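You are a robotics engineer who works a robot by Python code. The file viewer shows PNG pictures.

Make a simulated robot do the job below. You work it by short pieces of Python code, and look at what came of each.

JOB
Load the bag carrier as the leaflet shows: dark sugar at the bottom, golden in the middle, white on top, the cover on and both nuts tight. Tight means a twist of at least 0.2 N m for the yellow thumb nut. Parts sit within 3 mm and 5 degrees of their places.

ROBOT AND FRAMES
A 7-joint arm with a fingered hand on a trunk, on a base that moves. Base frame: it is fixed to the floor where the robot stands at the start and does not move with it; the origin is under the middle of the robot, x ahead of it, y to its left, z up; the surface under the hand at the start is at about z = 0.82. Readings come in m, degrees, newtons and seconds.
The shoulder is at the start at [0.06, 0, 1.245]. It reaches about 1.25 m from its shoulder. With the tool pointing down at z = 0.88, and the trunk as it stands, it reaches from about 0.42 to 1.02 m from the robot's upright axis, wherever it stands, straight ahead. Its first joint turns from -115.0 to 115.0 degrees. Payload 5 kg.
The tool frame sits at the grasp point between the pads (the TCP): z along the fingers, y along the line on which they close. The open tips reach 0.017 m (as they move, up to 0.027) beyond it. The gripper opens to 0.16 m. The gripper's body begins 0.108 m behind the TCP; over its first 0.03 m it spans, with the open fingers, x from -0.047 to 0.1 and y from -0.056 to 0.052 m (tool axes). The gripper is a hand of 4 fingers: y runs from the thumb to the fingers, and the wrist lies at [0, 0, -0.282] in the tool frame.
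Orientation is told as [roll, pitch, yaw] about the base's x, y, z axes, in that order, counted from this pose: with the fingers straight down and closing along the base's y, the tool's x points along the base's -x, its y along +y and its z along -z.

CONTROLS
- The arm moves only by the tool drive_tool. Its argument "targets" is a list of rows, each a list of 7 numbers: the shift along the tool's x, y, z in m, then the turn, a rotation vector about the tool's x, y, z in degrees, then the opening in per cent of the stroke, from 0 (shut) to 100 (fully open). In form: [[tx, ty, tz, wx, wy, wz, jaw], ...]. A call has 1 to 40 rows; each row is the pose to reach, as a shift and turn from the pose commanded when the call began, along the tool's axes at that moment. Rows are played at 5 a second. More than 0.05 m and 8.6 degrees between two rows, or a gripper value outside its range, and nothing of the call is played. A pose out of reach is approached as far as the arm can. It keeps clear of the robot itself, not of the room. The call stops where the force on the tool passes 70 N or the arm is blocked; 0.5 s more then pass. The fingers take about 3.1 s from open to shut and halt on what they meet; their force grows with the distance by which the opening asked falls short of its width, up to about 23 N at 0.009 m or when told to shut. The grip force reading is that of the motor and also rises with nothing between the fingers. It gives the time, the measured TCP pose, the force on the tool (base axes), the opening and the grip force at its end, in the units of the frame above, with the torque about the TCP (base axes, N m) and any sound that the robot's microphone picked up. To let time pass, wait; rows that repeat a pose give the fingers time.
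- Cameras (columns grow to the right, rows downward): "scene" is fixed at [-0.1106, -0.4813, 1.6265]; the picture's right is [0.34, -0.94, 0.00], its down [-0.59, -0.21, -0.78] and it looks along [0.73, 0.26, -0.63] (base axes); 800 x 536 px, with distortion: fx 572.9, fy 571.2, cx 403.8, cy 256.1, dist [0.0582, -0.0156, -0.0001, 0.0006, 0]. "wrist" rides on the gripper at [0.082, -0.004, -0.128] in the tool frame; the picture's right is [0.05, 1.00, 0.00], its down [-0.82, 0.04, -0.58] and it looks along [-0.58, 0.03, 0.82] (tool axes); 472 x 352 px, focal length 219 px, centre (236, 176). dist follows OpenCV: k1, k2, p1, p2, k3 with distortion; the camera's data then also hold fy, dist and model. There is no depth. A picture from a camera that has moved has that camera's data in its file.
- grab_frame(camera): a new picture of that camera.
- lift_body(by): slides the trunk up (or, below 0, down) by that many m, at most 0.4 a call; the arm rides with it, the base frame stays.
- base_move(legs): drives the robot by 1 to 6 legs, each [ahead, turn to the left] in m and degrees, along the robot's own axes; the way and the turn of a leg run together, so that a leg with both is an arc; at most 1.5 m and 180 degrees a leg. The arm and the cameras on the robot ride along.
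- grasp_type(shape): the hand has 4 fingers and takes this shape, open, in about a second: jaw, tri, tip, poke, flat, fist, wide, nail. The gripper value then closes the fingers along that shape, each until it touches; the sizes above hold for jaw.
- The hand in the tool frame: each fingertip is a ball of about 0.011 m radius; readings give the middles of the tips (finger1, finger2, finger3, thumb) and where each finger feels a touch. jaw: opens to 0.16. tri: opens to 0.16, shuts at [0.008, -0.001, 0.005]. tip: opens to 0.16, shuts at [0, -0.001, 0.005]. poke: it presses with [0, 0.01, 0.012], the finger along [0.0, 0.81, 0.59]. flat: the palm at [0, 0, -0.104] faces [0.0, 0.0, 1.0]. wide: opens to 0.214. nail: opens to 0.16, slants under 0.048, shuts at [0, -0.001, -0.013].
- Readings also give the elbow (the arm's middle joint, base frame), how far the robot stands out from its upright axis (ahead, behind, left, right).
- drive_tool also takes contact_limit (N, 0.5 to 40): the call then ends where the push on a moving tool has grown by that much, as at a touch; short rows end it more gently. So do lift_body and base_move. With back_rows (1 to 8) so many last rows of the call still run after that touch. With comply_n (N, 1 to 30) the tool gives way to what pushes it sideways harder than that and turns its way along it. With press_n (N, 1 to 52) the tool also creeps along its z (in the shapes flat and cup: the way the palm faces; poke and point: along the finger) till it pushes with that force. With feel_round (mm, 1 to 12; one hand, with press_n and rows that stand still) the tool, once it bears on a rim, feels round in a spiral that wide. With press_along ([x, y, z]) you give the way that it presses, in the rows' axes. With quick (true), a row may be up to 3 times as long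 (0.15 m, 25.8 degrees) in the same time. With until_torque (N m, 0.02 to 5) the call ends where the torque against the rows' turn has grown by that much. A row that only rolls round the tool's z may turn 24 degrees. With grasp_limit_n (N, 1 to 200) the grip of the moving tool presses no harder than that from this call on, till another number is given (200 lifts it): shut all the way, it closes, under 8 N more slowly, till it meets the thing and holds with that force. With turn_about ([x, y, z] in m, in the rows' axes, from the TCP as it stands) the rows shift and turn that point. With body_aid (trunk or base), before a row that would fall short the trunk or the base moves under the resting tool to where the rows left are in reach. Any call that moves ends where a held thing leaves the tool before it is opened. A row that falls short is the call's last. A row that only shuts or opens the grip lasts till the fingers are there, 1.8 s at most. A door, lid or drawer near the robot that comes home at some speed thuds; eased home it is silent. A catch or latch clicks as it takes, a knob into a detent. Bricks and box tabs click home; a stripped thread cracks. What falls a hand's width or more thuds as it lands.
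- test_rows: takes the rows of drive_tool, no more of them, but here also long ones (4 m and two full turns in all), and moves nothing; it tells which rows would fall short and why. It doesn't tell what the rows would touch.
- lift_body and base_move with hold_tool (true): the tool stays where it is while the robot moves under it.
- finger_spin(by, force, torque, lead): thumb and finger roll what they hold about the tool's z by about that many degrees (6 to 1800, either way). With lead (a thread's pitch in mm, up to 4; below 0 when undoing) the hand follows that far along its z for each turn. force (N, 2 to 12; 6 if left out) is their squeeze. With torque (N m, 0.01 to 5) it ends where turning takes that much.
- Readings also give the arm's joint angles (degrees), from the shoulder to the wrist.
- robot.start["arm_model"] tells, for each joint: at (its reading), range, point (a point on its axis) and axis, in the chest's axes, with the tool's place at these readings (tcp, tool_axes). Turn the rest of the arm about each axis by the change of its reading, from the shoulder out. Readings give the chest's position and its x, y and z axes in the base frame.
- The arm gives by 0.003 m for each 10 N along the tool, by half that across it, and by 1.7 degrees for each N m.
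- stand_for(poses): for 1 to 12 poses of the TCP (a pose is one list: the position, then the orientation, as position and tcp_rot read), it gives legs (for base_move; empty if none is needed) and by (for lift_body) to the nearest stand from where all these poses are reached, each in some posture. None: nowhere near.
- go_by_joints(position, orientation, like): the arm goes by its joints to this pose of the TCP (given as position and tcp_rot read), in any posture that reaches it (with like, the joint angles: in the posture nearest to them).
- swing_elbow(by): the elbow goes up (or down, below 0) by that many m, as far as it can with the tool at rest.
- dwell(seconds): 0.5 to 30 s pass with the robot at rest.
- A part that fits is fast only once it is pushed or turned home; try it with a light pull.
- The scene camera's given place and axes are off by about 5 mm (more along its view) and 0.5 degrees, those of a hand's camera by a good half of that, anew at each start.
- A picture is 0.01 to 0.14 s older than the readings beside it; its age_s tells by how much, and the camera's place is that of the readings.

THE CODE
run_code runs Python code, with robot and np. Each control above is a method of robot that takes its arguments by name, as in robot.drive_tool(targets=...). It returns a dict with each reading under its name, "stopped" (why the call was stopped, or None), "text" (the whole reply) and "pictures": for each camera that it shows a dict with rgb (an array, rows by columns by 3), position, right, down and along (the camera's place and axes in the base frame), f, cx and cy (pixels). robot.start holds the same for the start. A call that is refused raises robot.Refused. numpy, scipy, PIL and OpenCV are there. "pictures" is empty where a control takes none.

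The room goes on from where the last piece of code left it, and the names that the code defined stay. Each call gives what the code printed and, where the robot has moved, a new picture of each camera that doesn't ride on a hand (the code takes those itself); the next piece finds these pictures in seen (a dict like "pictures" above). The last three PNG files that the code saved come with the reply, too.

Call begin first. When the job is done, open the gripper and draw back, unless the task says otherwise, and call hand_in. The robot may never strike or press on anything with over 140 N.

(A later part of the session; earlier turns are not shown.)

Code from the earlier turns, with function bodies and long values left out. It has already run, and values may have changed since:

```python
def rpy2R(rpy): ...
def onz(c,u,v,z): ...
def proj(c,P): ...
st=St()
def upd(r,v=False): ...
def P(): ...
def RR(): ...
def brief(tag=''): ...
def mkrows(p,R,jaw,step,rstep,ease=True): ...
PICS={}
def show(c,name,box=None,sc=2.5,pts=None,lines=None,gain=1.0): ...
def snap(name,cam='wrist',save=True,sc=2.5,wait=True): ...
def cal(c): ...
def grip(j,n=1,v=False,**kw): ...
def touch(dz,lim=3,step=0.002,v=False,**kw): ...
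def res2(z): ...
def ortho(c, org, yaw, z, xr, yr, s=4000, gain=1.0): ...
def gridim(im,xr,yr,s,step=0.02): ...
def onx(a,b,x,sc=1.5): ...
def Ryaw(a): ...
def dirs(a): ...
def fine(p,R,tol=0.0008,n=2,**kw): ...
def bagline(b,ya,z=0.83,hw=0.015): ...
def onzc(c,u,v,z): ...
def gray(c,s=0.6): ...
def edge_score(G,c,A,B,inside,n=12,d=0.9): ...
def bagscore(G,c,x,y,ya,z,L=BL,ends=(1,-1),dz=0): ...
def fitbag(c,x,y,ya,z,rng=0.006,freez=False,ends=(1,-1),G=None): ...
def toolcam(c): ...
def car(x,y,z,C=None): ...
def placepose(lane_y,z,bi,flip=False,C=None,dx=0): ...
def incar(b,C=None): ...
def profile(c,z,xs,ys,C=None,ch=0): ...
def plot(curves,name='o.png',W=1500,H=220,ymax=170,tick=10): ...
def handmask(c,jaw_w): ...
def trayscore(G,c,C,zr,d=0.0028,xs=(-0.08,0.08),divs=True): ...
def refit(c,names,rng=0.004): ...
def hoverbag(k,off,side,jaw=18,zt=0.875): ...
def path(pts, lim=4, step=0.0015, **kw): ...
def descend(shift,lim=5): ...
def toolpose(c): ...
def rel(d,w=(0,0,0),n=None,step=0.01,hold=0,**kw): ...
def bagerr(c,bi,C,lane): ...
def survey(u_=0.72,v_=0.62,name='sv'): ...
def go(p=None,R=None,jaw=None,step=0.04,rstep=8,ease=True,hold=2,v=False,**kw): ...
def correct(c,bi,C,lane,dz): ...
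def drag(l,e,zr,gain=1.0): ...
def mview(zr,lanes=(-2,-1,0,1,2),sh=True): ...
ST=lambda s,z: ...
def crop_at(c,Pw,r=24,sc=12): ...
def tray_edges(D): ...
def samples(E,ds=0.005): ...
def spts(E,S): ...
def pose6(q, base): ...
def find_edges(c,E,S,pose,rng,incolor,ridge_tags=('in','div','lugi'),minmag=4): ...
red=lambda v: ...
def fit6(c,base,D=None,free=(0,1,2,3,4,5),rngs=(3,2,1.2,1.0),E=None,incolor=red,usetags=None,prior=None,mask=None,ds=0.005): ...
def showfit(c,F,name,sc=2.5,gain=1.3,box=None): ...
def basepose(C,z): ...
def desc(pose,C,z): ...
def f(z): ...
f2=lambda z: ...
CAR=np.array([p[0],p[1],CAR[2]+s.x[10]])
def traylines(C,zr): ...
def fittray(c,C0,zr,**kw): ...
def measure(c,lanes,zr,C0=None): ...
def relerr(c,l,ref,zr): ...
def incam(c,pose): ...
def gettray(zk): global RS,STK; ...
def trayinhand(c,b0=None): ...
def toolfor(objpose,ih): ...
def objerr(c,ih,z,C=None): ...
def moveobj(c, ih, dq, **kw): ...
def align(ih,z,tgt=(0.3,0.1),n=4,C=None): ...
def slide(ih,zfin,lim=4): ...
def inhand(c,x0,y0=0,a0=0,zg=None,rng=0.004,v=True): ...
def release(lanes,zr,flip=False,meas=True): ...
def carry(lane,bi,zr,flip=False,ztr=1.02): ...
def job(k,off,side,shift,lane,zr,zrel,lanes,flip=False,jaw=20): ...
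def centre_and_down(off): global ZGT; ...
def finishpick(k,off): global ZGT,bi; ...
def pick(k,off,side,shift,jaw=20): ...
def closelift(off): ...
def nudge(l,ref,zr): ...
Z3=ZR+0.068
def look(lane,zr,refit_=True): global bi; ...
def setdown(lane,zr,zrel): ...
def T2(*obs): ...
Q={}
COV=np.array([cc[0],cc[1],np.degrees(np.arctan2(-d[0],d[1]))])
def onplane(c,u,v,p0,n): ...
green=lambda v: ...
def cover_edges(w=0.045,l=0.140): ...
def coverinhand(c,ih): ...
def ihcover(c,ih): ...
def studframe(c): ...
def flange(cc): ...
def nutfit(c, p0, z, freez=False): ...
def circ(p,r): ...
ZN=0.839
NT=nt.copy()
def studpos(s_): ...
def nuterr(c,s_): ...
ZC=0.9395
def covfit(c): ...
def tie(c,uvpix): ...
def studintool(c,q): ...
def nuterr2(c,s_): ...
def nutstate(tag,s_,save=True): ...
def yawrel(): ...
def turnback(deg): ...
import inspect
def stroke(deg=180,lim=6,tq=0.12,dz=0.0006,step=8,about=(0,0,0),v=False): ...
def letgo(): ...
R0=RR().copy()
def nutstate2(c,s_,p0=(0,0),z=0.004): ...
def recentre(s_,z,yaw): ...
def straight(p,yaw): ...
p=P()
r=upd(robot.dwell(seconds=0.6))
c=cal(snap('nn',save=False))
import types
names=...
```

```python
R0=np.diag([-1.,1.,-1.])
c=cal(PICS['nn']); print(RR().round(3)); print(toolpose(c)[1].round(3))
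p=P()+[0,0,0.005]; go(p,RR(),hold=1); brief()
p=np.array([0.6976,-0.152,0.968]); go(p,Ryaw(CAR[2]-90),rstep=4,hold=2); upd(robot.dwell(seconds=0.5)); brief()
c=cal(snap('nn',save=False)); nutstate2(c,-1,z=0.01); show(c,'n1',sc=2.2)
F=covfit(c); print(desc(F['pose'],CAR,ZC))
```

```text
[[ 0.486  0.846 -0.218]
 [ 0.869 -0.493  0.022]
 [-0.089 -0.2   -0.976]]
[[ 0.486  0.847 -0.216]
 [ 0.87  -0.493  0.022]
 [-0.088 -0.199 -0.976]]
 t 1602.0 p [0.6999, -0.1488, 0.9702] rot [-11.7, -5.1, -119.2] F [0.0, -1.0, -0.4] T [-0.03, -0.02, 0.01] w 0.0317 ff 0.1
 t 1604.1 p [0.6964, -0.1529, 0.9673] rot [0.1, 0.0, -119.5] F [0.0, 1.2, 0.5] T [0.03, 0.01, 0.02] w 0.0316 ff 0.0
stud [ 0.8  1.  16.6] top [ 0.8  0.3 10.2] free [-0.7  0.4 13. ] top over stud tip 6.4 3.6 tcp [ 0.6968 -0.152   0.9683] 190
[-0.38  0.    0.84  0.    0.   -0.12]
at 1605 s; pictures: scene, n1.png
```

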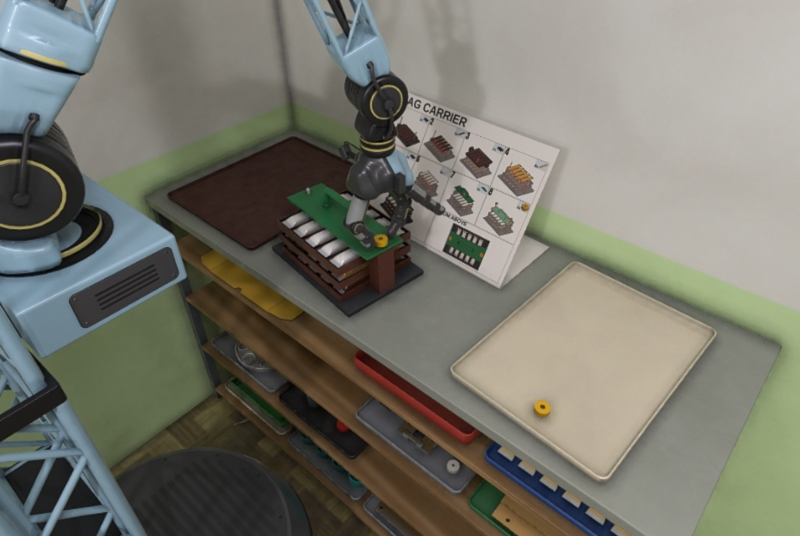

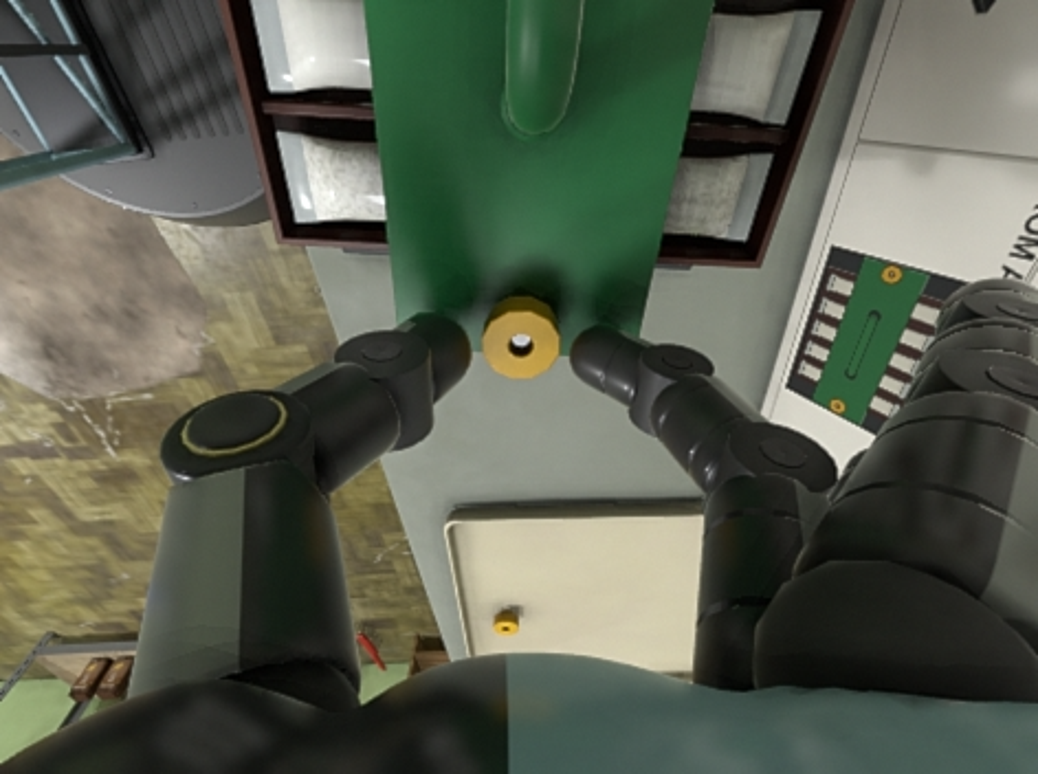

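```python
recentre(-1,0.9635,-90); upd(robot.dwell(seconds=0.5)); brief()
r=touch(0.008,2,0.0006); r=upd(robot.dwell(seconds=0.6)); brief(); print(r.get('touch'), r['mean force'])
c=cal(snap('nn',save=False)); nutstate2(c,-1); ZT=P()[2]
```

```text
stud [ 0.8  1.  16.6] top [ 0.8  0.2 10.4] free [-0.7  0.4 12.9] top over stud tip 6.2 3.7 tcp [ 0.6968 -0.152   0.9683] 173
 t 1606.1 p [0.6972, -0.152, 0.9634] rot [0.1, 0.0, -119.5] F [-0.4, 0.5, -0.3] T [0.02, 0.01, 0.0] w 0.0316 ff 0.1
 t 1609.1 p [0.6977, -0.1521, 0.9614] rot [0.1, 0.0, -119.5] F [0.4, -0.3, 0.8] T [-0.05, -0.03, 0.02] w 0.0327 ff 0.0
[None, None, None, [-0.0001, -0.0314, 0.0195]] [0.3, -0.18, 0.45]
stud [ 0.7 -0.5  8.9] top [ 0.7 -1.   2.7] free [-0.6 -1.   4.8] top over stud tip 6.2 4.1 tcp [ 0.6979 -0.1529  0.9608] 197
at 1610 s; pictures: scene
```

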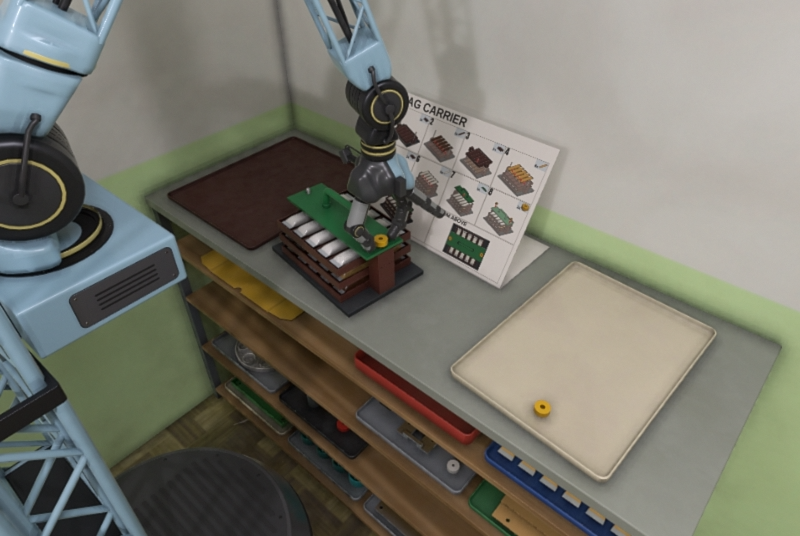

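```python
rel([0,0,-0.0004])
for k in range(3):
    r,a=stroke(dz=0.0,about=(0,-0.0008,0))
    if r['stopped']: break
    letgo(); turnback(a); recentre(-1,0.9616,-90)
brief(); print(r['text'])
```

```text
gripped w 0.0227 ff 6.4 F [0.44, -0.42, 0.15] T [-0.01, 0.01, 0.02]
 turned 180.1 stop None w 0.023 F [1.0, 1.0, -0.4] T [-0.05, -0.07, 0.03] z 0.9601 []
stud [ 0.   3.  11.7] top [0.  0.3 4.4] free [0.1 0.3 4.3] top over stud tip 7.3 7.4 tcp [ 0.6964 -0.1518  0.962 ] 223
 gripped w 0.0218 ff 5.7 F [0.21, -0.12, 0.11] T [0.01, -0.02, 0.02]
 turned 180.2 stop None w 0.0205 F [3.7, 0.8, 0.8] T [0.01, -0.01, 0.1] z 0.9626 []
stud [ 1.7  2.5 10.3] top [1.7 1.8 4.7] free [0.5 1.9 6.8] top over stud tip 5.6 3.5 tcp [ 0.6962 -0.1533  0.9623] 205
 gripped w 0.0218 ff 5.2 F [0.16, -0.16, -0.13] T [-0.02, 0.0, 0.0]
 turned 180.2 stop None w 0.0214 F [0.6, 0.5, 0.4] T [0.01, 0.01, 0.1] z 0.9626 []
stud [0.1 1.5 9.3] top [0.1 0.9 4. ] free [-0.8  0.9  5.5] top over stud tip 5.2 3.8 tcp [ 0.6962 -0.1517  0.9613] 201
 t 1649.9 p [0.6973, -0.1542, 0.9616] rot [-0.1, 0.2, -119.3] F [0.6, 0.0, 0.1] T [0.0, 0.05, -0.02] w 0.0359 ff 0.1
time_s: 1643.7
position: [0.6974, -0.152, 0.9626]
tcp_rot: [-0.3, -0.4, 60.5]
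wrist_force: [0.6, 0.5, 0.4]
wrist_torque: [0.01, 0.01, 0.1]
grip_width: 0.0214
finger_force: 6.0
shape: tip
fingertips: [[0.0302, 0.0981, 0.0036], [-0.0004, 0.0213, 0.0059], [-0.0301, 0.0978, 0.004], [0.0, -0.0238, 0.004]]
touch: [-, [-0.0003, 0.0119, 0.006], -, [-0.0004, -0.0145, 0.0036]]
joint angles: [-17.6, 40.3, -45.2, 128.2, 56.0, 34.1, 117.8]
elbow: [0.6662, 0.1255, 1.609]
joints allow a turn about the tool's z of: [70.0, -360.0]
trunk travel left (down, up): [-0.607, 0.383]
robot x, y, heading: [0.2656, 0.198, -21.3]
stands out: [0.609, 0.31, 0.35, 0.35]
chest position: [0.2661, 0.1994, 1.251]
chest axes: [[0.9329, -0.3602, -0.0001], [0.3602, 0.9329, -0.0002], [0.0002, 0.0001, 1.0]]
at 1650 s; pictures: scene
```

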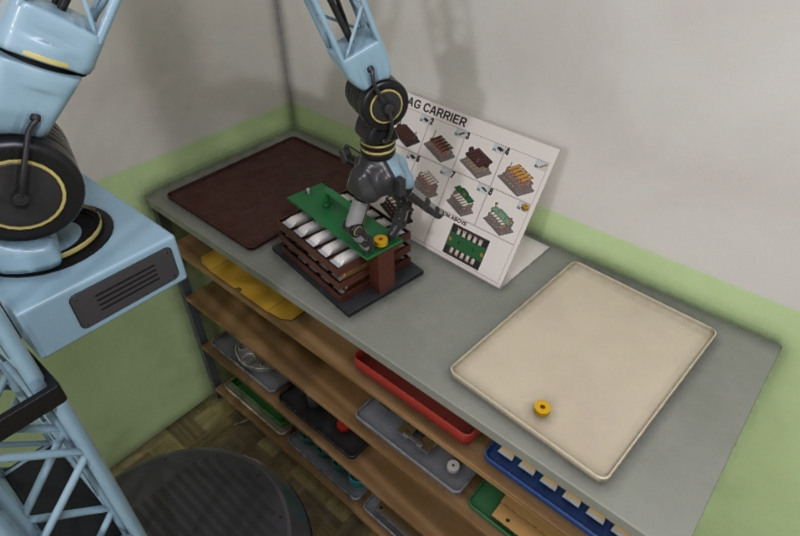

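```python
def tq(n=6):
    T=[]
    for i in range(n): T.append(upd(robot.dwell(seconds=0.5))['wrist_torque'])
    return np.mean(T,0).round(3)
recentre(-1,0.9614,-90); T0=tq(); print('free',T0); brief()
r=grip(0,3,grasp_limit_n=20); r=upd(robot.dwell(seconds=0.6)); brief(); print(r.get('touch'),r['mean force'],r['fingertips'])
c=cal(snap('nn',save=False)); show(c,'n1',box=(150,90,330,230),sc=5)
```

```text
stud [ 0.7  0.6 10.2] top [0.7 0.  4.7] free [-0.2  0.   6.5] top over stud tip 5.4 3.7 tcp [ 0.6971 -0.153   0.9614] 193
free [-0.008 -0.013  0.005]
 t 1653.5 p [0.6973, -0.1542, 0.9616] rot [-0.1, 0.2, -119.3] F [-0.3, 0.6, 0.0] T [-0.01, 0.0, 0.05] w 0.0359 ff 0.1
 t 1656.0 p [0.6978, -0.1521, 0.9615] rot [0.0, 0.2, -119.3] F [-0.6, 0.5, -0.3] T [-0.02, -0.01, 0.0] w 0.0202 ff 20.1
[None, [0.0005, 0.0133, 0.0059], None, [0.0007, -0.013, 0.0041]] [0.08, 0.17, -0.1] [[0.029, 0.0938, 0.0038], [0.0003, 0.0211, 0.0061], [-0.0304, 0.1039, 0.0009], [0.0002, -0.0219, 0.0038]]
at 1656 s; pictures: scene, n1.png
```

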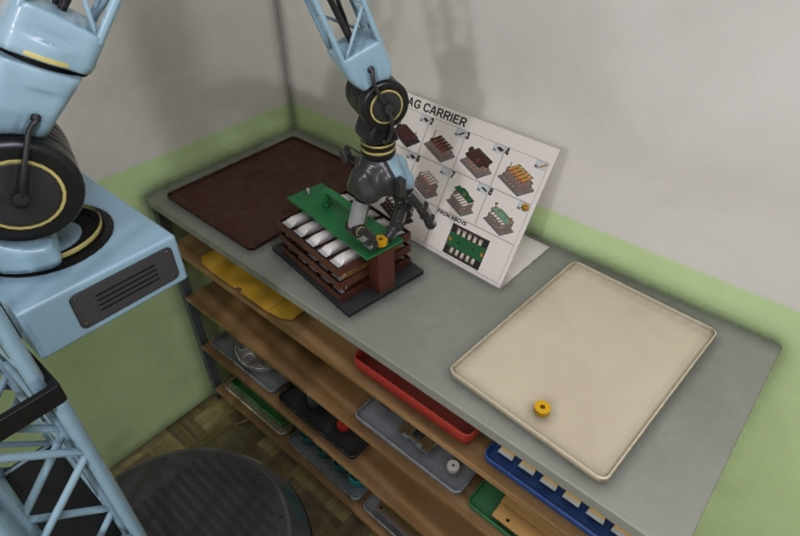

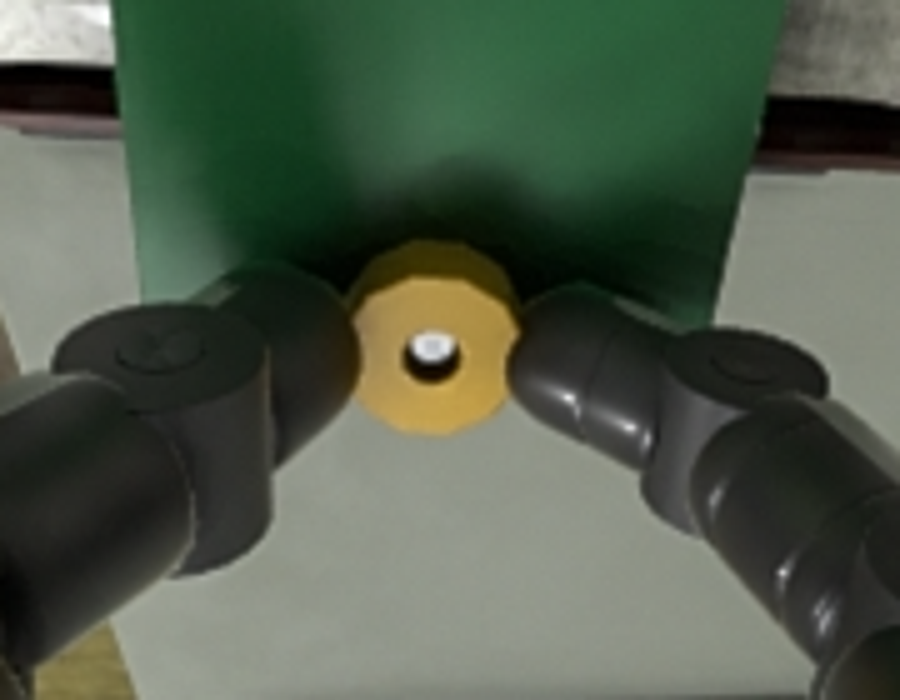

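```python
def twist(maxdeg=50,goal=0.29,d=5,about=(0,-0.0003,0)):
    y0=yawrel(); tot=0
    while tot<maxdeg:
        rows=[[0,0,0,0,0,d*(i+1)/3,0.] for i in range(3)]
        r=upd(robot.drive_tool(targets=rows,turn_about=list(about),until_torque=0.2)); tot+=d
        T=tq(3); rr=st.r
        print('turned',round((y0-yawrel())%360,1),'T',T,'F',rr['mean force'],'w',rr['grip_width'],'ff',rr['finger_force'],[np.round(np.array(t)*1000,1).tolist() for t in rr.get('touch',[]) if t is not None],[l for l in r['text'].split('\n') if 'sound' in l or 'crack' in l or 'click' in l])
        if T[2]>=goal or r['stopped']: break
    return T
T=twist(30)
c=cal(snap('nn',save=False)); show(c,'n1',sc=2.2)
F3=fit6(c,basepose(CAR,Z3),rngs=(3,2,1.5,1.0),prior=[2,2,0.7,0.1,0.1,0.3]); print('   tray',desc(F3['pose'],CAR,Z3),F3['n'],F3['mad'])
```

```text
turned 4.8 T [-0.007 -0.017  0.17 ] F [-0.38, 0.65, -2.34] w 0.0201 ff 20.0 [[-0.3, 12.8, 6.2], [0.2, -13.0, 3.5]] []
turned 9.5 T [-0.02  -0.007  0.173] F [-1.57, 0.3, -0.89] w 0.0204 ff 19.9 [[0.1, 12.5, 6.2], [0.5, -13.6, 3.7]] []
turned 14.8 T [-0.013 -0.01   0.2  ] F [-2.98, 0.22, -1.45] w 0.0204 ff 20.0 [[-1.8, 12.9, 6.5], [1.4, -13.3, 4.3]] []
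turned 19.8 T [0.003 0.007 0.2  ] F [-1.39, 0.85, -1.67] w 0.0204 ff 20.0 [[-1.4, 13.4, 5.9], [0.8, -13.2, 4.5]] []
turned 24.8 T [ 0.02  -0.013  0.23 ] F [-1.18, 0.63, -1.78] w 0.0204 ff 20.1 [[-1.2, 13.4, 6.5], [1.5, -13.2, 4.7]] []
turned 29.7 T [ 0.003 -0.003  0.223] F [-0.8, 1.27, 0.09] w 0.0203 ff 20.0 [[-1.2, 12.8, 5.9], [0.7, -12.9, 3.2]] []
   tray [ 1.06  0.6  -0.35  0.44  1.34 -0.2 ] 116 0.13475574365802043
at 1672 s; pictures: scene, n1.png
```

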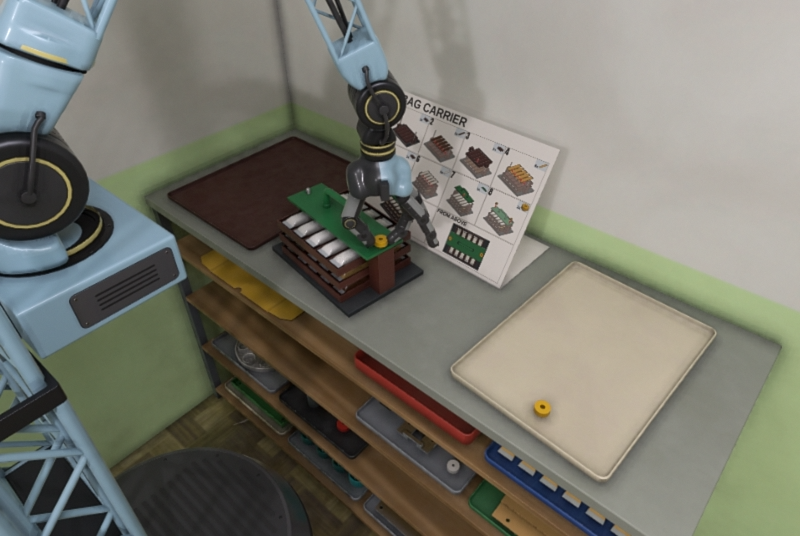

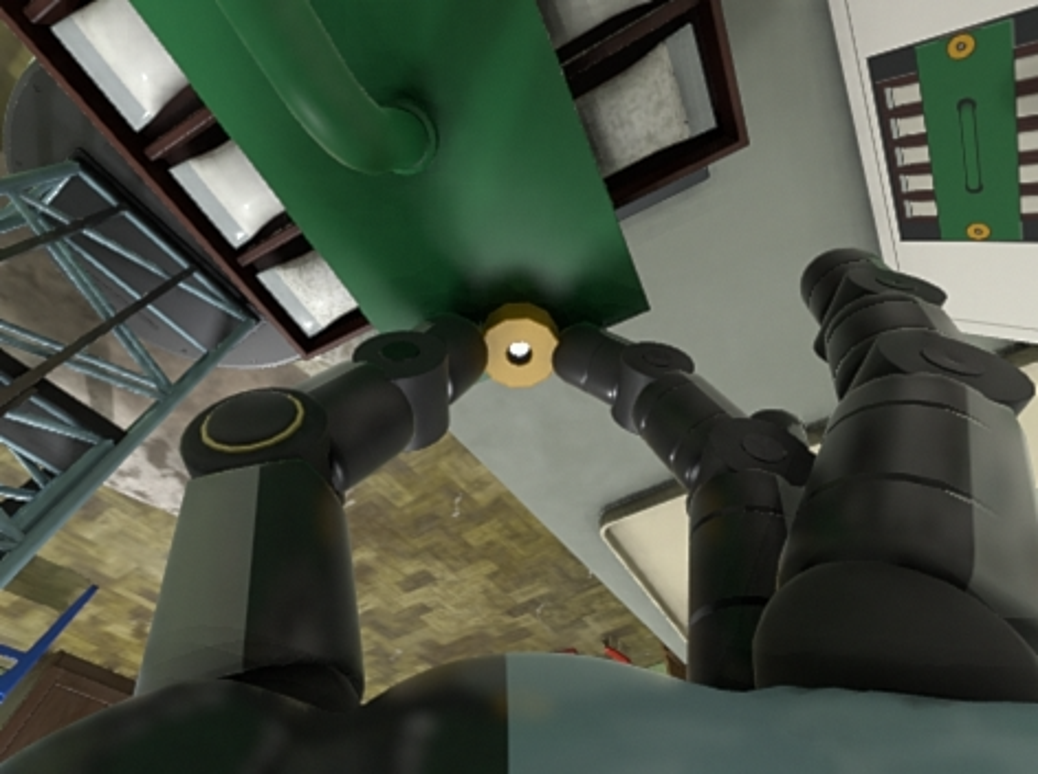

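```python
show(c,'n0',box=(196,120,276,190),sc=8)
T=twist(45,0.295)
c=cal(snap('nn',save=False)); show(c,'n1',box=(196,120,276,190),sc=8); show(c,'n2',sc=2.2)
F3=fit6(c,basepose(CAR,Z3),rngs=(3,2,1.5,1.0),prior=[2,2,0.7,0.1,0.1,0.3]); print('   tray',desc(F3['pose'],CAR,Z3),F3['n'],F3['mad'])
```

```text
turned 5.1 T [0.027 0.01  0.253] F [-2.32, 2.15, 0.01] w 0.0199 ff 19.8 [[-0.5, 12.8, 6.1], [1.5, -12.7, 5.7]] []
turned 10.0 T [ 0.    -0.023  0.247] F [0.83, 1.44, 0.11] w 0.0198 ff 20.1 [[-1.4, 12.6, 7.3], [1.2, -12.7, 5.3]] []
turned 15.2 T [0.01  0.003 0.287] F [-0.55, 0.66, 0.26] w 0.0199 ff 19.8 [[-0.1, 13.6, 7.2], [1.9, -13.4, 4.3]] []
turned 19.8 T [ 0.03  -0.007  0.283] F [-1.36, 1.31, -0.44] w 0.0198 ff 20.1 [[-0.5, 14.2, 7.3], [2.2, -12.8, 5.3]] []
turned 25.2 T [-0.013  0.053  0.147] F [-7.47, 2.1, -0.76] w 0.0196 ff 19.9 [[2.3, 12.6, 7.4], [2.5, -13.9, 5.1]] []
turned 30.1 T [0.02  0.027 0.173] F [-6.81, 1.66, 0.08] w 0.0193 ff 19.6 [[0.7, 12.6, 6.9], [0.2, -12.8, 6.2]] []
turned 35.3 T [0.043 0.01  0.097] F [-2.55, 2.98, 1.01] w 0.0197 ff 19.9 [[0.5, 13.2, 7.5], [0.4, -13.1, 6.5]] []
turned 40.2 T [ 0.09  -0.027  0.17 ] F [-1.83, 2.5, 0.59] w 0.0198 ff 19.8 [[-0.1, 12.6, 6.6], [-0.1, -12.8, 6.8]] []
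turned 45.1 T [ 0.093 -0.017  0.24 ] F [-1.12, 2.1, 2.85] w 0.0202 ff 19.8 [[-1.1, 13.0, 7.7], [1.7, -13.3, 6.8]] []
   tray [ 1.53  1.19 -0.19  0.03  0.07 -0.02] 55 0.08922997023998527
at 1694 s; pictures: scene, n0.png, n1.png, n2.png
```

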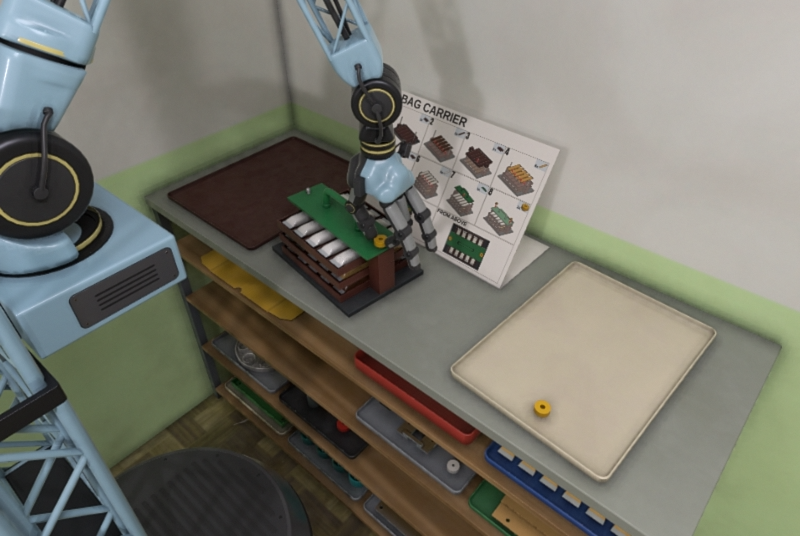

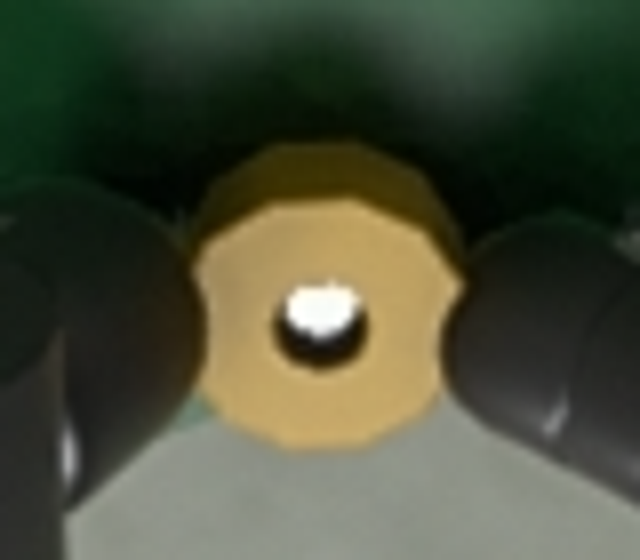

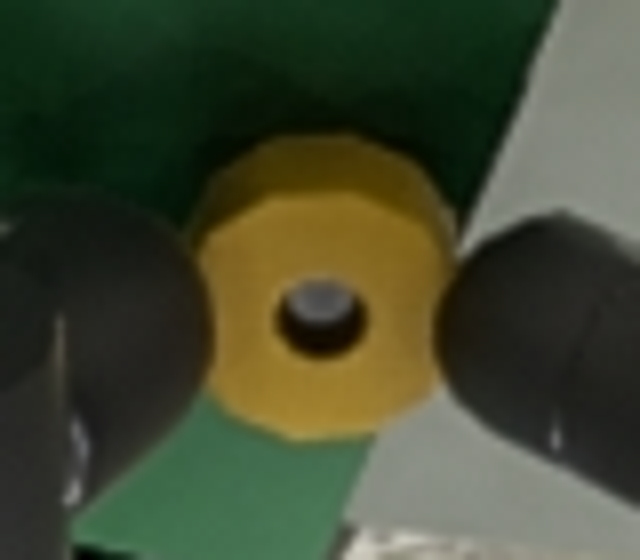

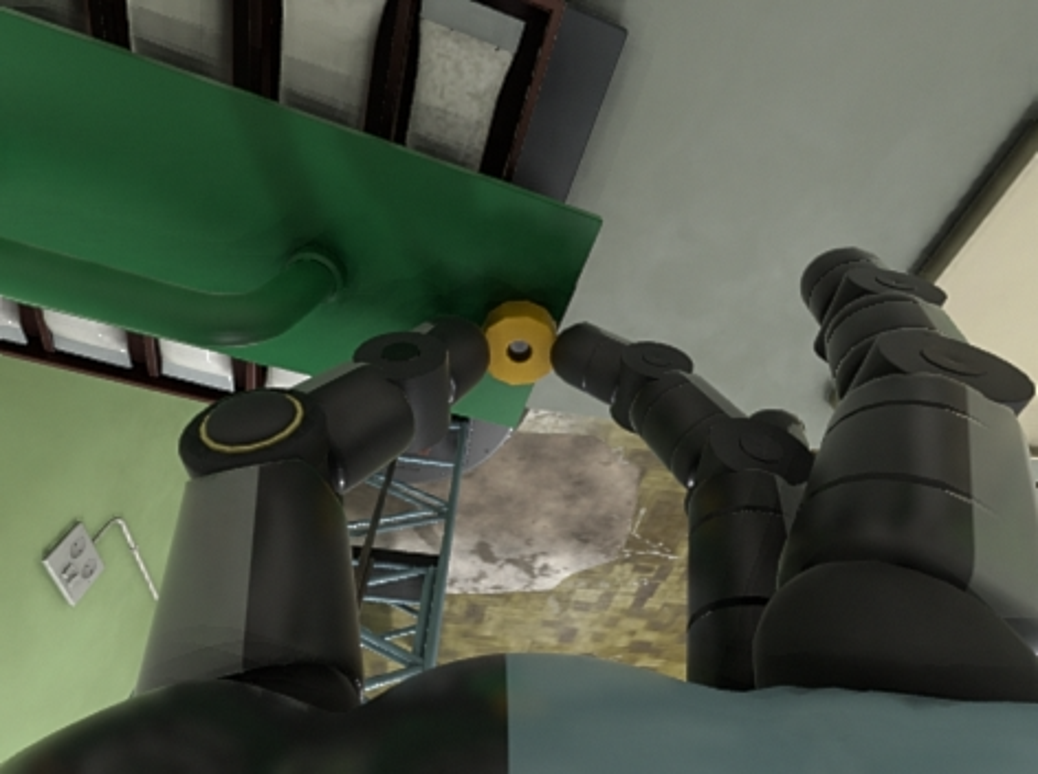

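```python
r=letgo(); print(r['text'][:400]); 
rel([0,0,-0.002]); turnback(((-90-yawrel())%360)); brief()
recentre(-1,0.9635,-90)
c=cal(snap('rdone',save=False)); nutstate2(c,-1); show(c,'n1',box=(196,120,276,190),sc=8)
go(P()+[0,0,0.09]); brief()
print(Q['nL'],ZN,COV,NT)
```

```text
time_s: 1696.0
position: [0.6983, -0.1536, 0.9647]
tcp_rot: [0.2, 0.1, 165.5]
wrist_force: [0.1, 0.2, 0.8]
mean force: [-0.32, 0.74, 0.72]
wrist_torque: [-0.01, -0.03, 0.03]
grip_width: 0.0377
finger_force: 0.0
shape: tip
fingertips: [[0.0302, 0.125, -0.015], [-0.0003, 0.0297, 0.0063], [-0.0304, 0.1248, -0.0146], [0.0001, -0.0309, 0.0037]]
joint angles: [1.3, 32.6, -21.9, 127.9, 29.1, 24.2, 36.6]

 t 1698.0 p [0.697, -0.1527, 0.9645] rot [0.1, 0.0, -119.2] F [0.8, 0.7, -0.1] T [-0.01, 0.01, -0.01] w 0.0374 ff 0.1
stud [ 1.4  0.5 12.6] top [ 1.4 -0.2  7.3] free [ 0.2 -0.2  9.3] top over stud tip 5.2 3.3 tcp [ 0.6974 -0.1533  0.9652] 184
stud [ 0.6 -0.2 12.4] top [ 0.6 -0.9  7.1] free [-0.6 -0.9  9.2] top over stud tip 5.3 3.3 tcp [ 0.6982 -0.1532  0.9658] 186
 t 1700.8 p [0.699, -0.1513, 1.0551] rot [0.1, 0.0, -119.3] F [-0.5, -0.5, -0.6] T [0.0, 0.02, -0.01] w 0.0374 ff 0.1
[ 0.5078 -0.5071  0.8381] 0.839 [  0.5825  -0.5267 -24.6049] [-0.0003 -0.0005  0.005 ]
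at 1701 s; pictures: scene, n1.png
```

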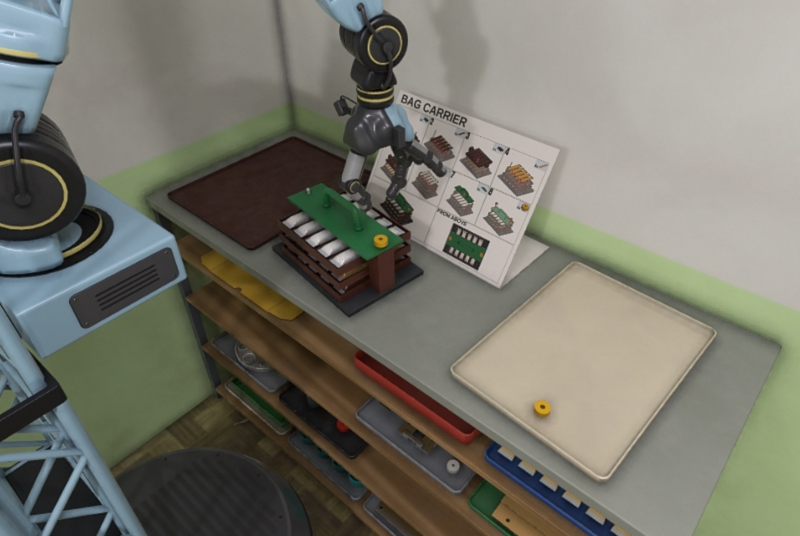

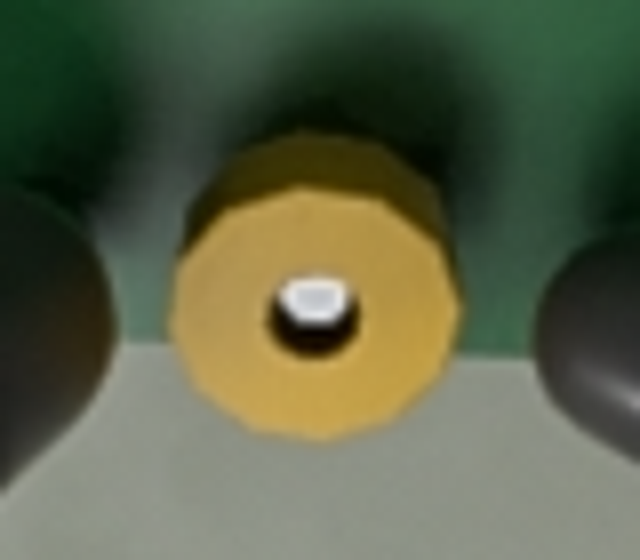

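```python
RN=Ryaw(COV[2]-135); pn=np.array([Q['nL'][0],Q['nL'][1],1.03]); go(pn,RN,jaw=22)
go(np.array([pn[0],pn[1],0.885]),RN); c=cal(snap('nl',save=False)); nt,sc=nutfit(c,Q['nL'][:2],ZN); print(nt,sc); show(c,'n1',sc=2.2,lines=[circ(nt,0.0134)] if False else None); brief(); print(st.r['joint angles'])
```

```text
[ 0.5056 -0.5056  0.839 ] 180.10727697049623
 t 1706.8 p [0.5085, -0.5071, 0.882] rot [0.0, 0.0, -159.4] F [-0.3, 0.7, -0.2] T [0.01, 0.02, 0.0] w 0.0358 ff 0.1
[44.9, 52.7, -12.3, 94.8, 17.5, 34.4, -18.6]
at 1707 s; pictures: scene, n1.png
```

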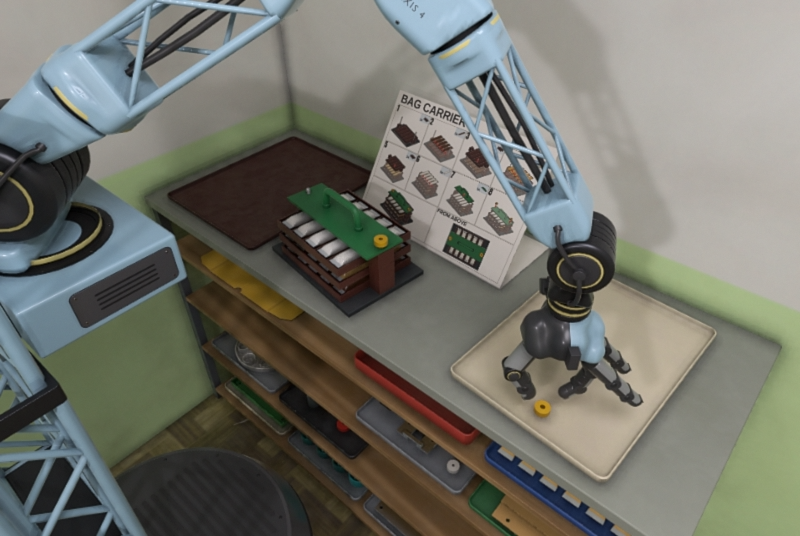

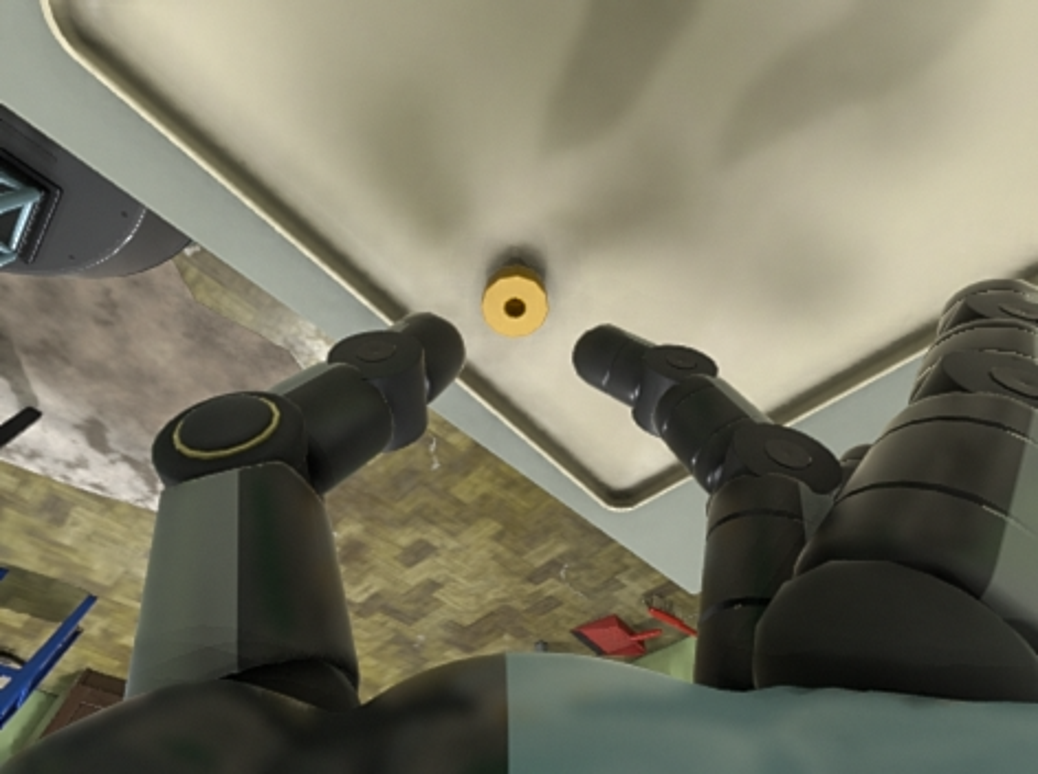

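```python
RIM={k:onz(c,u/2.2,v/2.2,0.833) for k,(u,v) in dict(r1=(1030,272),r2=(780,418),f1=(110,75),f2=(590,485)).items()}
def dline(p,a,b): d=(b-a)[:2]/np.linalg.norm((b-a)[:2]); e=(p-a)[:2]; return d[0]*e[1]-d[1]*e[0]
for ya in (-90,-110,-135):
    Rk=Ryaw(COV[2]+ya)
    print(ya,[(n_,round(dline(nt+Rk@np.array(t),RIM['r1'],RIM['r2']),3),round(dline(nt+Rk@np.array(t),RIM['f1'],RIM['f2']),3)) for n_,t in dict(f1=(0.03,0.125,0),f3=(-0.03,0.125,0),th=(0,-0.031,0),nut=(0,0,0)).items()])
```

```text
-90 [('f1', np.float64(-0.158), np.float64(0.167)), ('f3', np.float64(-0.098), np.float64(0.167)), ('th', np.float64(-0.134), np.float64(0.011)), ('nut', np.float64(-0.133), np.float64(0.042))]
-110 [('f1', np.float64(-0.113), np.float64(0.17)), ('f3', np.float64(-0.058), np.float64(0.149)), ('th', np.float64(-0.145), np.float64(0.013)), ('nut', np.float64(-0.133), np.float64(0.042))]
-135 [('f1', np.float64(-0.061), np.float64(0.152)), ('f3', np.float64(-0.021), np.float64(0.109)), ('th', np.float64(-0.156), np.float64(0.02)), ('nut', np.float64(-0.133), np.float64(0.042))]
at 1707 s; pictures: none, as the robot has not moved
```

```python
go(np.array([nt[0],nt[1],0.862])+RN@np.array([0,0.0008,0]),RN,jaw=21); c=cal(snap('nl',save=False)); pt,Rt=toolpose(c)
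n2,sc=nutfit(toolcam(c),[0,0],pt[2]-ZN); print('nut in tool',n2*1000,sc); brief()
rel([n2[0],n2[1]+0.0008,0]); r=touch(0.016,2,0.002); brief()
if not r['stopped']: r=touch(0.008,2,0.0006)
r=upd(robot.dwell(seconds=0.6)); brief(); print(r.get('touch'),r['mean force'])
c=cal(snap('nl',save=False)); n2,sc=nutfit(toolcam(c),[0,0],0.005); print('nut in tool',n2*1000,sc); show(c,'n1',sc=2.2)
```

```text
nut in tool [ 0.1279 -0.0884 24.4019] 174.69267123273644
 t 1708.4 p [0.5062, -0.506, 0.8617] rot [-0.1, 0.0, -159.4] F [0.9, 0.0, -0.8] T [-0.02, -0.03, 0.02] w 0.034 ff 0.1
 t 1710.8 p [0.5051, -0.5058, 0.8461] rot [-0.1, 0.0, -159.4] F [0.4, 0.0, 0.2] T [0.05, -0.02, -0.01] w 0.034 ff 0.1
 t 1714.3 p [0.505, -0.5066, 0.8422] rot [-0.1, 0.0, -159.4] F [-0.4, -0.2, 1.9] T [0.05, -0.04, 0.03] w 0.0329 ff 0.2
[None, None, None, [0.0004, -0.0331, 0.0186]] [-0.07, -0.44, 2.07]
nut in tool [ 0.6579 -0.3885  5.    ] 193.43184514740182
at 1715 s; pictures: scene, n1.png
```

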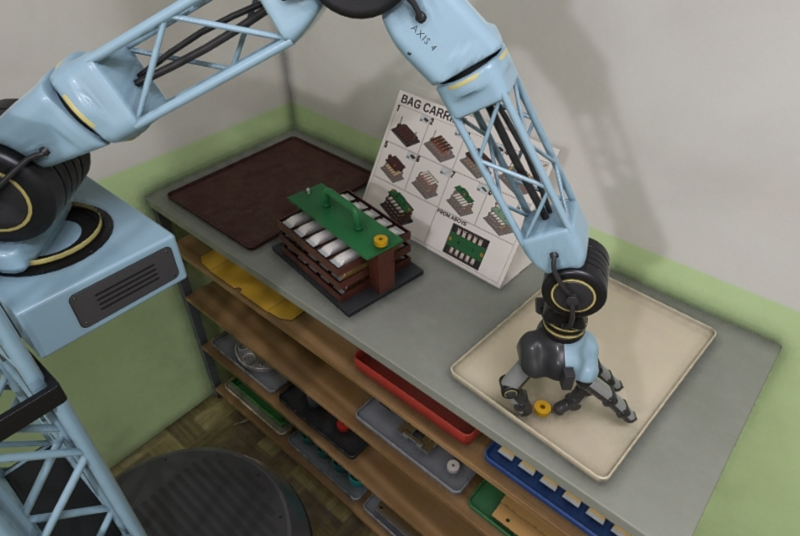

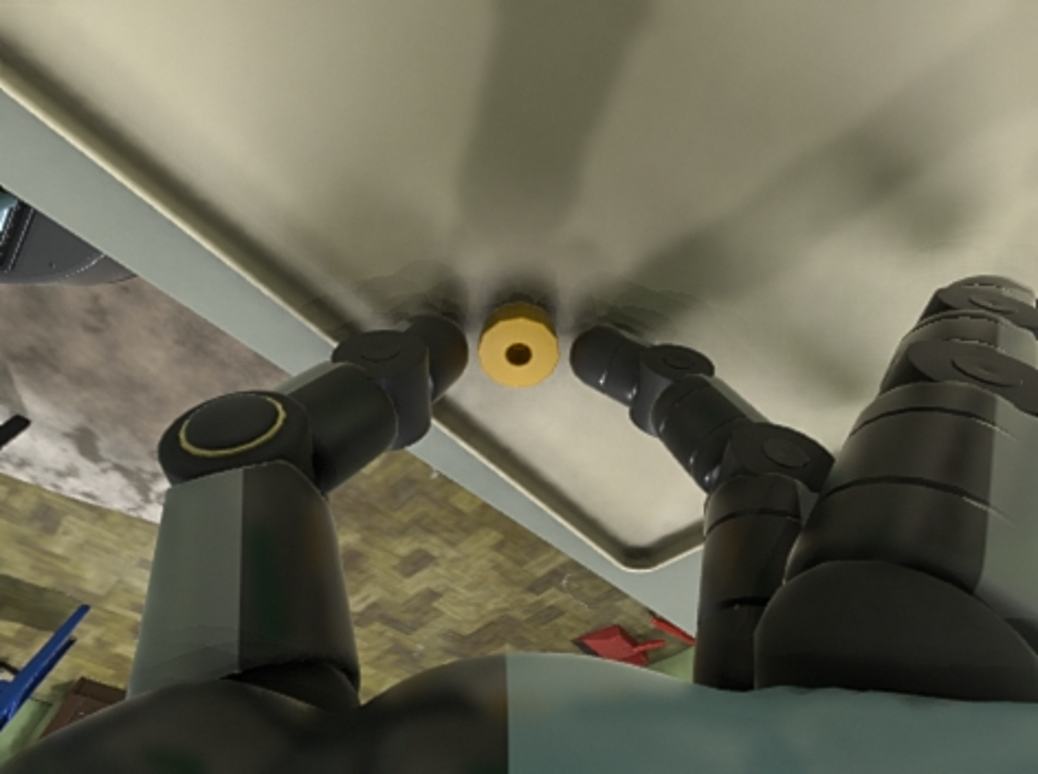

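```python
rel([0.0007,0,-0.0007],hold=1); c=cal(snap('nl',save=False)); n2,sc=nutfit(toolcam(c),[0,0],0.0055); print('nut in tool',n2*1000,sc)
r=grip(0,3,grasp_limit_n=4); brief(); r=grip(0,2,grasp_limit_n=8); r=upd(robot.dwell(seconds=0.5)); brief(); print(r.get('touch'),r['mean force'])
rel([0,0,-0.02],step=0.004); rel([0,0,-0.03],step=0.01); brief()
c=cal(snap('nl',save=False)); NT,sc=nutfit(toolcam(c),[0,0],0.005); print('nut in tool',NT*1000,sc,nutfit(toolcam(c),[0,0],0.005,freez=True)); show(c,'n1',box=(150,90,330,230),sc=5); print(st.r.get('touch'))
```

```text
nut in tool [-0.2299 -0.5887  5.5   ] 203.51805525558746
 t 1717.6 p [0.5067, -0.5055, 0.8428] rot [-0.1, 0.0, -159.4] F [0.1, 0.0, 0.0] T [0.01, -0.01, -0.01] w 0.0238 ff 4.1
 t 1718.9 p [0.5067, -0.5055, 0.8428] rot [-0.1, 0.0, -159.4] F [0.3, -0.2, -0.5] T [0.01, -0.03, -0.02] w 0.0226 ff 8.3
[None, [0.0006, 0.0142, 0.0067], None, [0.0025, -0.0123, 0.0037]] [-0.02, -0.03, 0.23]
 t 1721.4 p [0.506, -0.5052, 0.8926] rot [0.0, 0.0, -159.4] F [-0.1, -0.2, -0.4] T [0.03, -0.03, 0.04] w 0.0226 ff 8.5
nut in tool [-0.1259  0.6235  5.    ] 202.64618070409392 (array([-0.002 ,  0.0007,  0.0081]), np.float64(205.20425669217565))
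[None, [0.0003, 0.0136, 0.0054], None, [0.0029, -0.0129, 0.0043]]
at 1722 s; pictures: scene, n1.png
```

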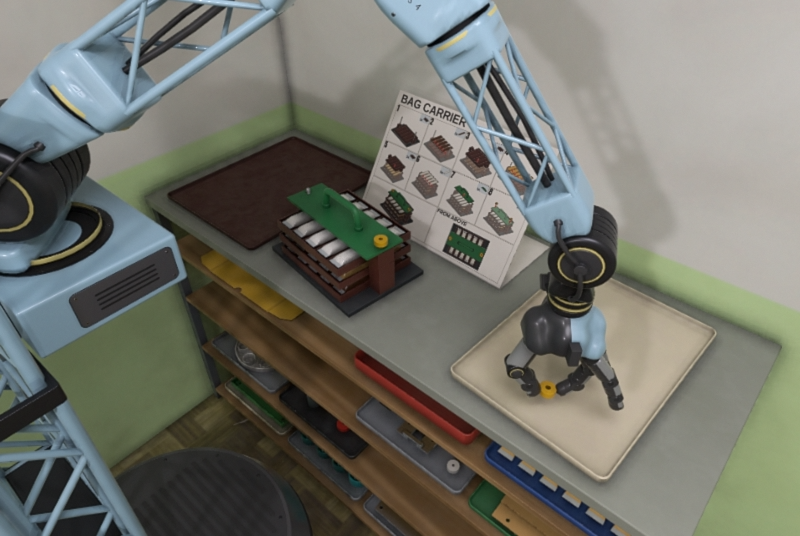

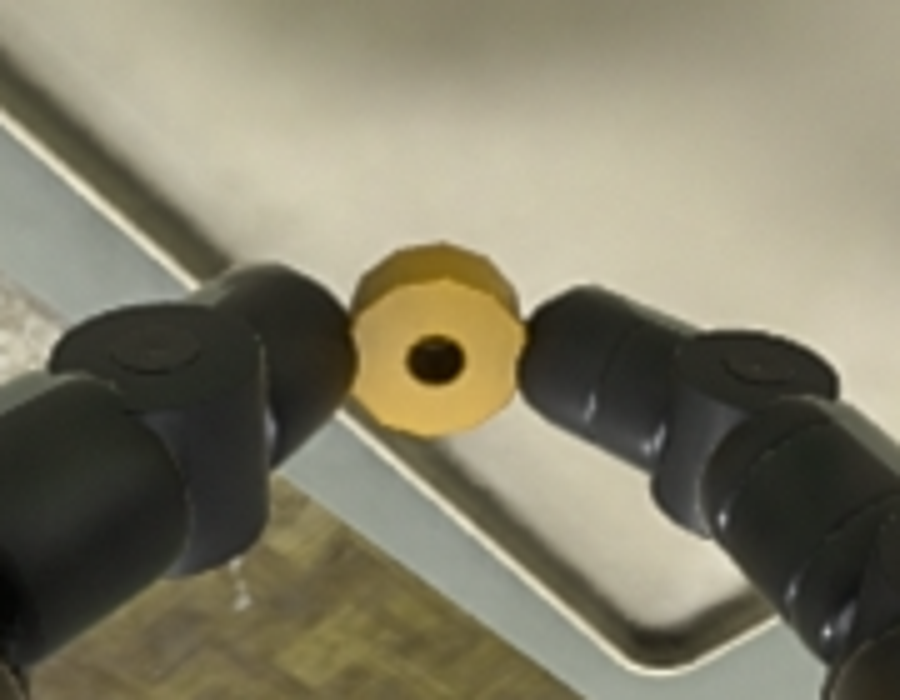

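```python
go(np.array([0.506,-0.48,1.06]),RR(),step=0.03)
go(np.array([0.62,-0.22,1.06]),Ryaw(-90),step=0.03); brief()
sp=studpos(1); print(sp)
go(np.array([0.76,0.0,1.06]),Ryaw(-10),step=0.03); brief(); print(st.r['joint angles'])
rows=mkrows(np.array([sp[0],sp[1],1.04]),Ryaw(CAR[2]+90),0,0.03,8); print(robot.test_rows(targets=rows)['text'])
```

```text
t 1727.6 p [0.6225, -0.2209, 1.0605] rot [0.1, 0.0, -90.4] F [0.4, -1.0, -0.5] T [0.0, 0.0, 0.01] w 0.0223 ff 8.1
[0.8198 0.0636 0.952 ]
 t 1731.3 p [0.7588, 0.0011, 1.0599] rot [-0.1, 0.1, -10.0] F [-0.5, -0.4, -0.3] T [-0.02, -0.03, 0.03] w 0.0222 ff 8.1
[22.0, 19.7, 24.0, 130.6, -15.2, 32.3, -87.4]
every row is in reach
fingertips at the last pose, as now bent (base frame): [[0.723, 0.084, 1.036], [0.801, 0.074, 1.034], [0.752, 0.136, 1.036], [0.841, 0.052, 1.036]]
at 1731 s; pictures: scene
```

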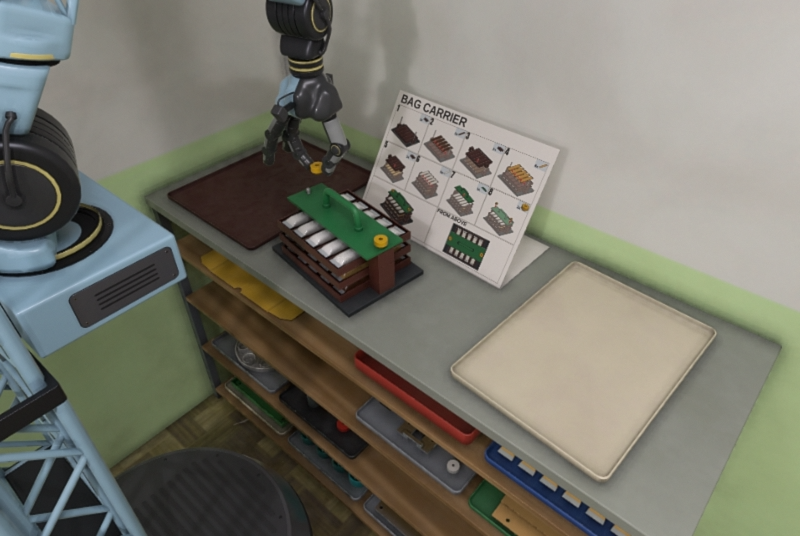

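```python
RL=Ryaw(CAR[2]+90); go(np.array([sp[0],sp[1],1.04]),RL,step=0.03); go(np.array([sp[0],sp[1],1.0065]),RL,step=0.02); brief(); print(st.r['joint angles'])
c=cal(snap('sl',save=False)); print(nuterr(c,1)); NT,sc=nutfit(toolcam(c),[0,0],0.005); print(NT)
u,v=proj(c,studpos(1)[None])[0]; print(u,v); show(c,'n1',sc=2.2); box=(int(u)-25,int(v)-25,int(u)+25,int(v)+25); print(box); show(c,'n2',box=box,sc=14,pts=studpos(1)[None])
```

```text
t 1735.7 p [0.8194, 0.0629, 1.006] rot [0.0, -0.1, 60.4] F [-0.1, 0.4, -0.5] T [0.02, 0.03, 0.01] w 0.0222 ff 8.3
[22.5, 31.8, 36.2, 126.1, -35.4, 32.5, -131.2]
(array([-0.0014, -0.001 ,  0.0348]), array([-0.0009, -0.0014,  0.0365]), array([[-0.4943, -0.8693, -0.0032],
       [-0.8693,  0.4943,  0.0022],
       [-0.0003,  0.0039, -1.    ]]), np.int64(109))
[0.0005 0.0005 0.005 ]
235.05990374468018 133.4197970331637
(210, 108, 260, 158)
at 1736 s; pictures: scene, n1.png, n2.png
```

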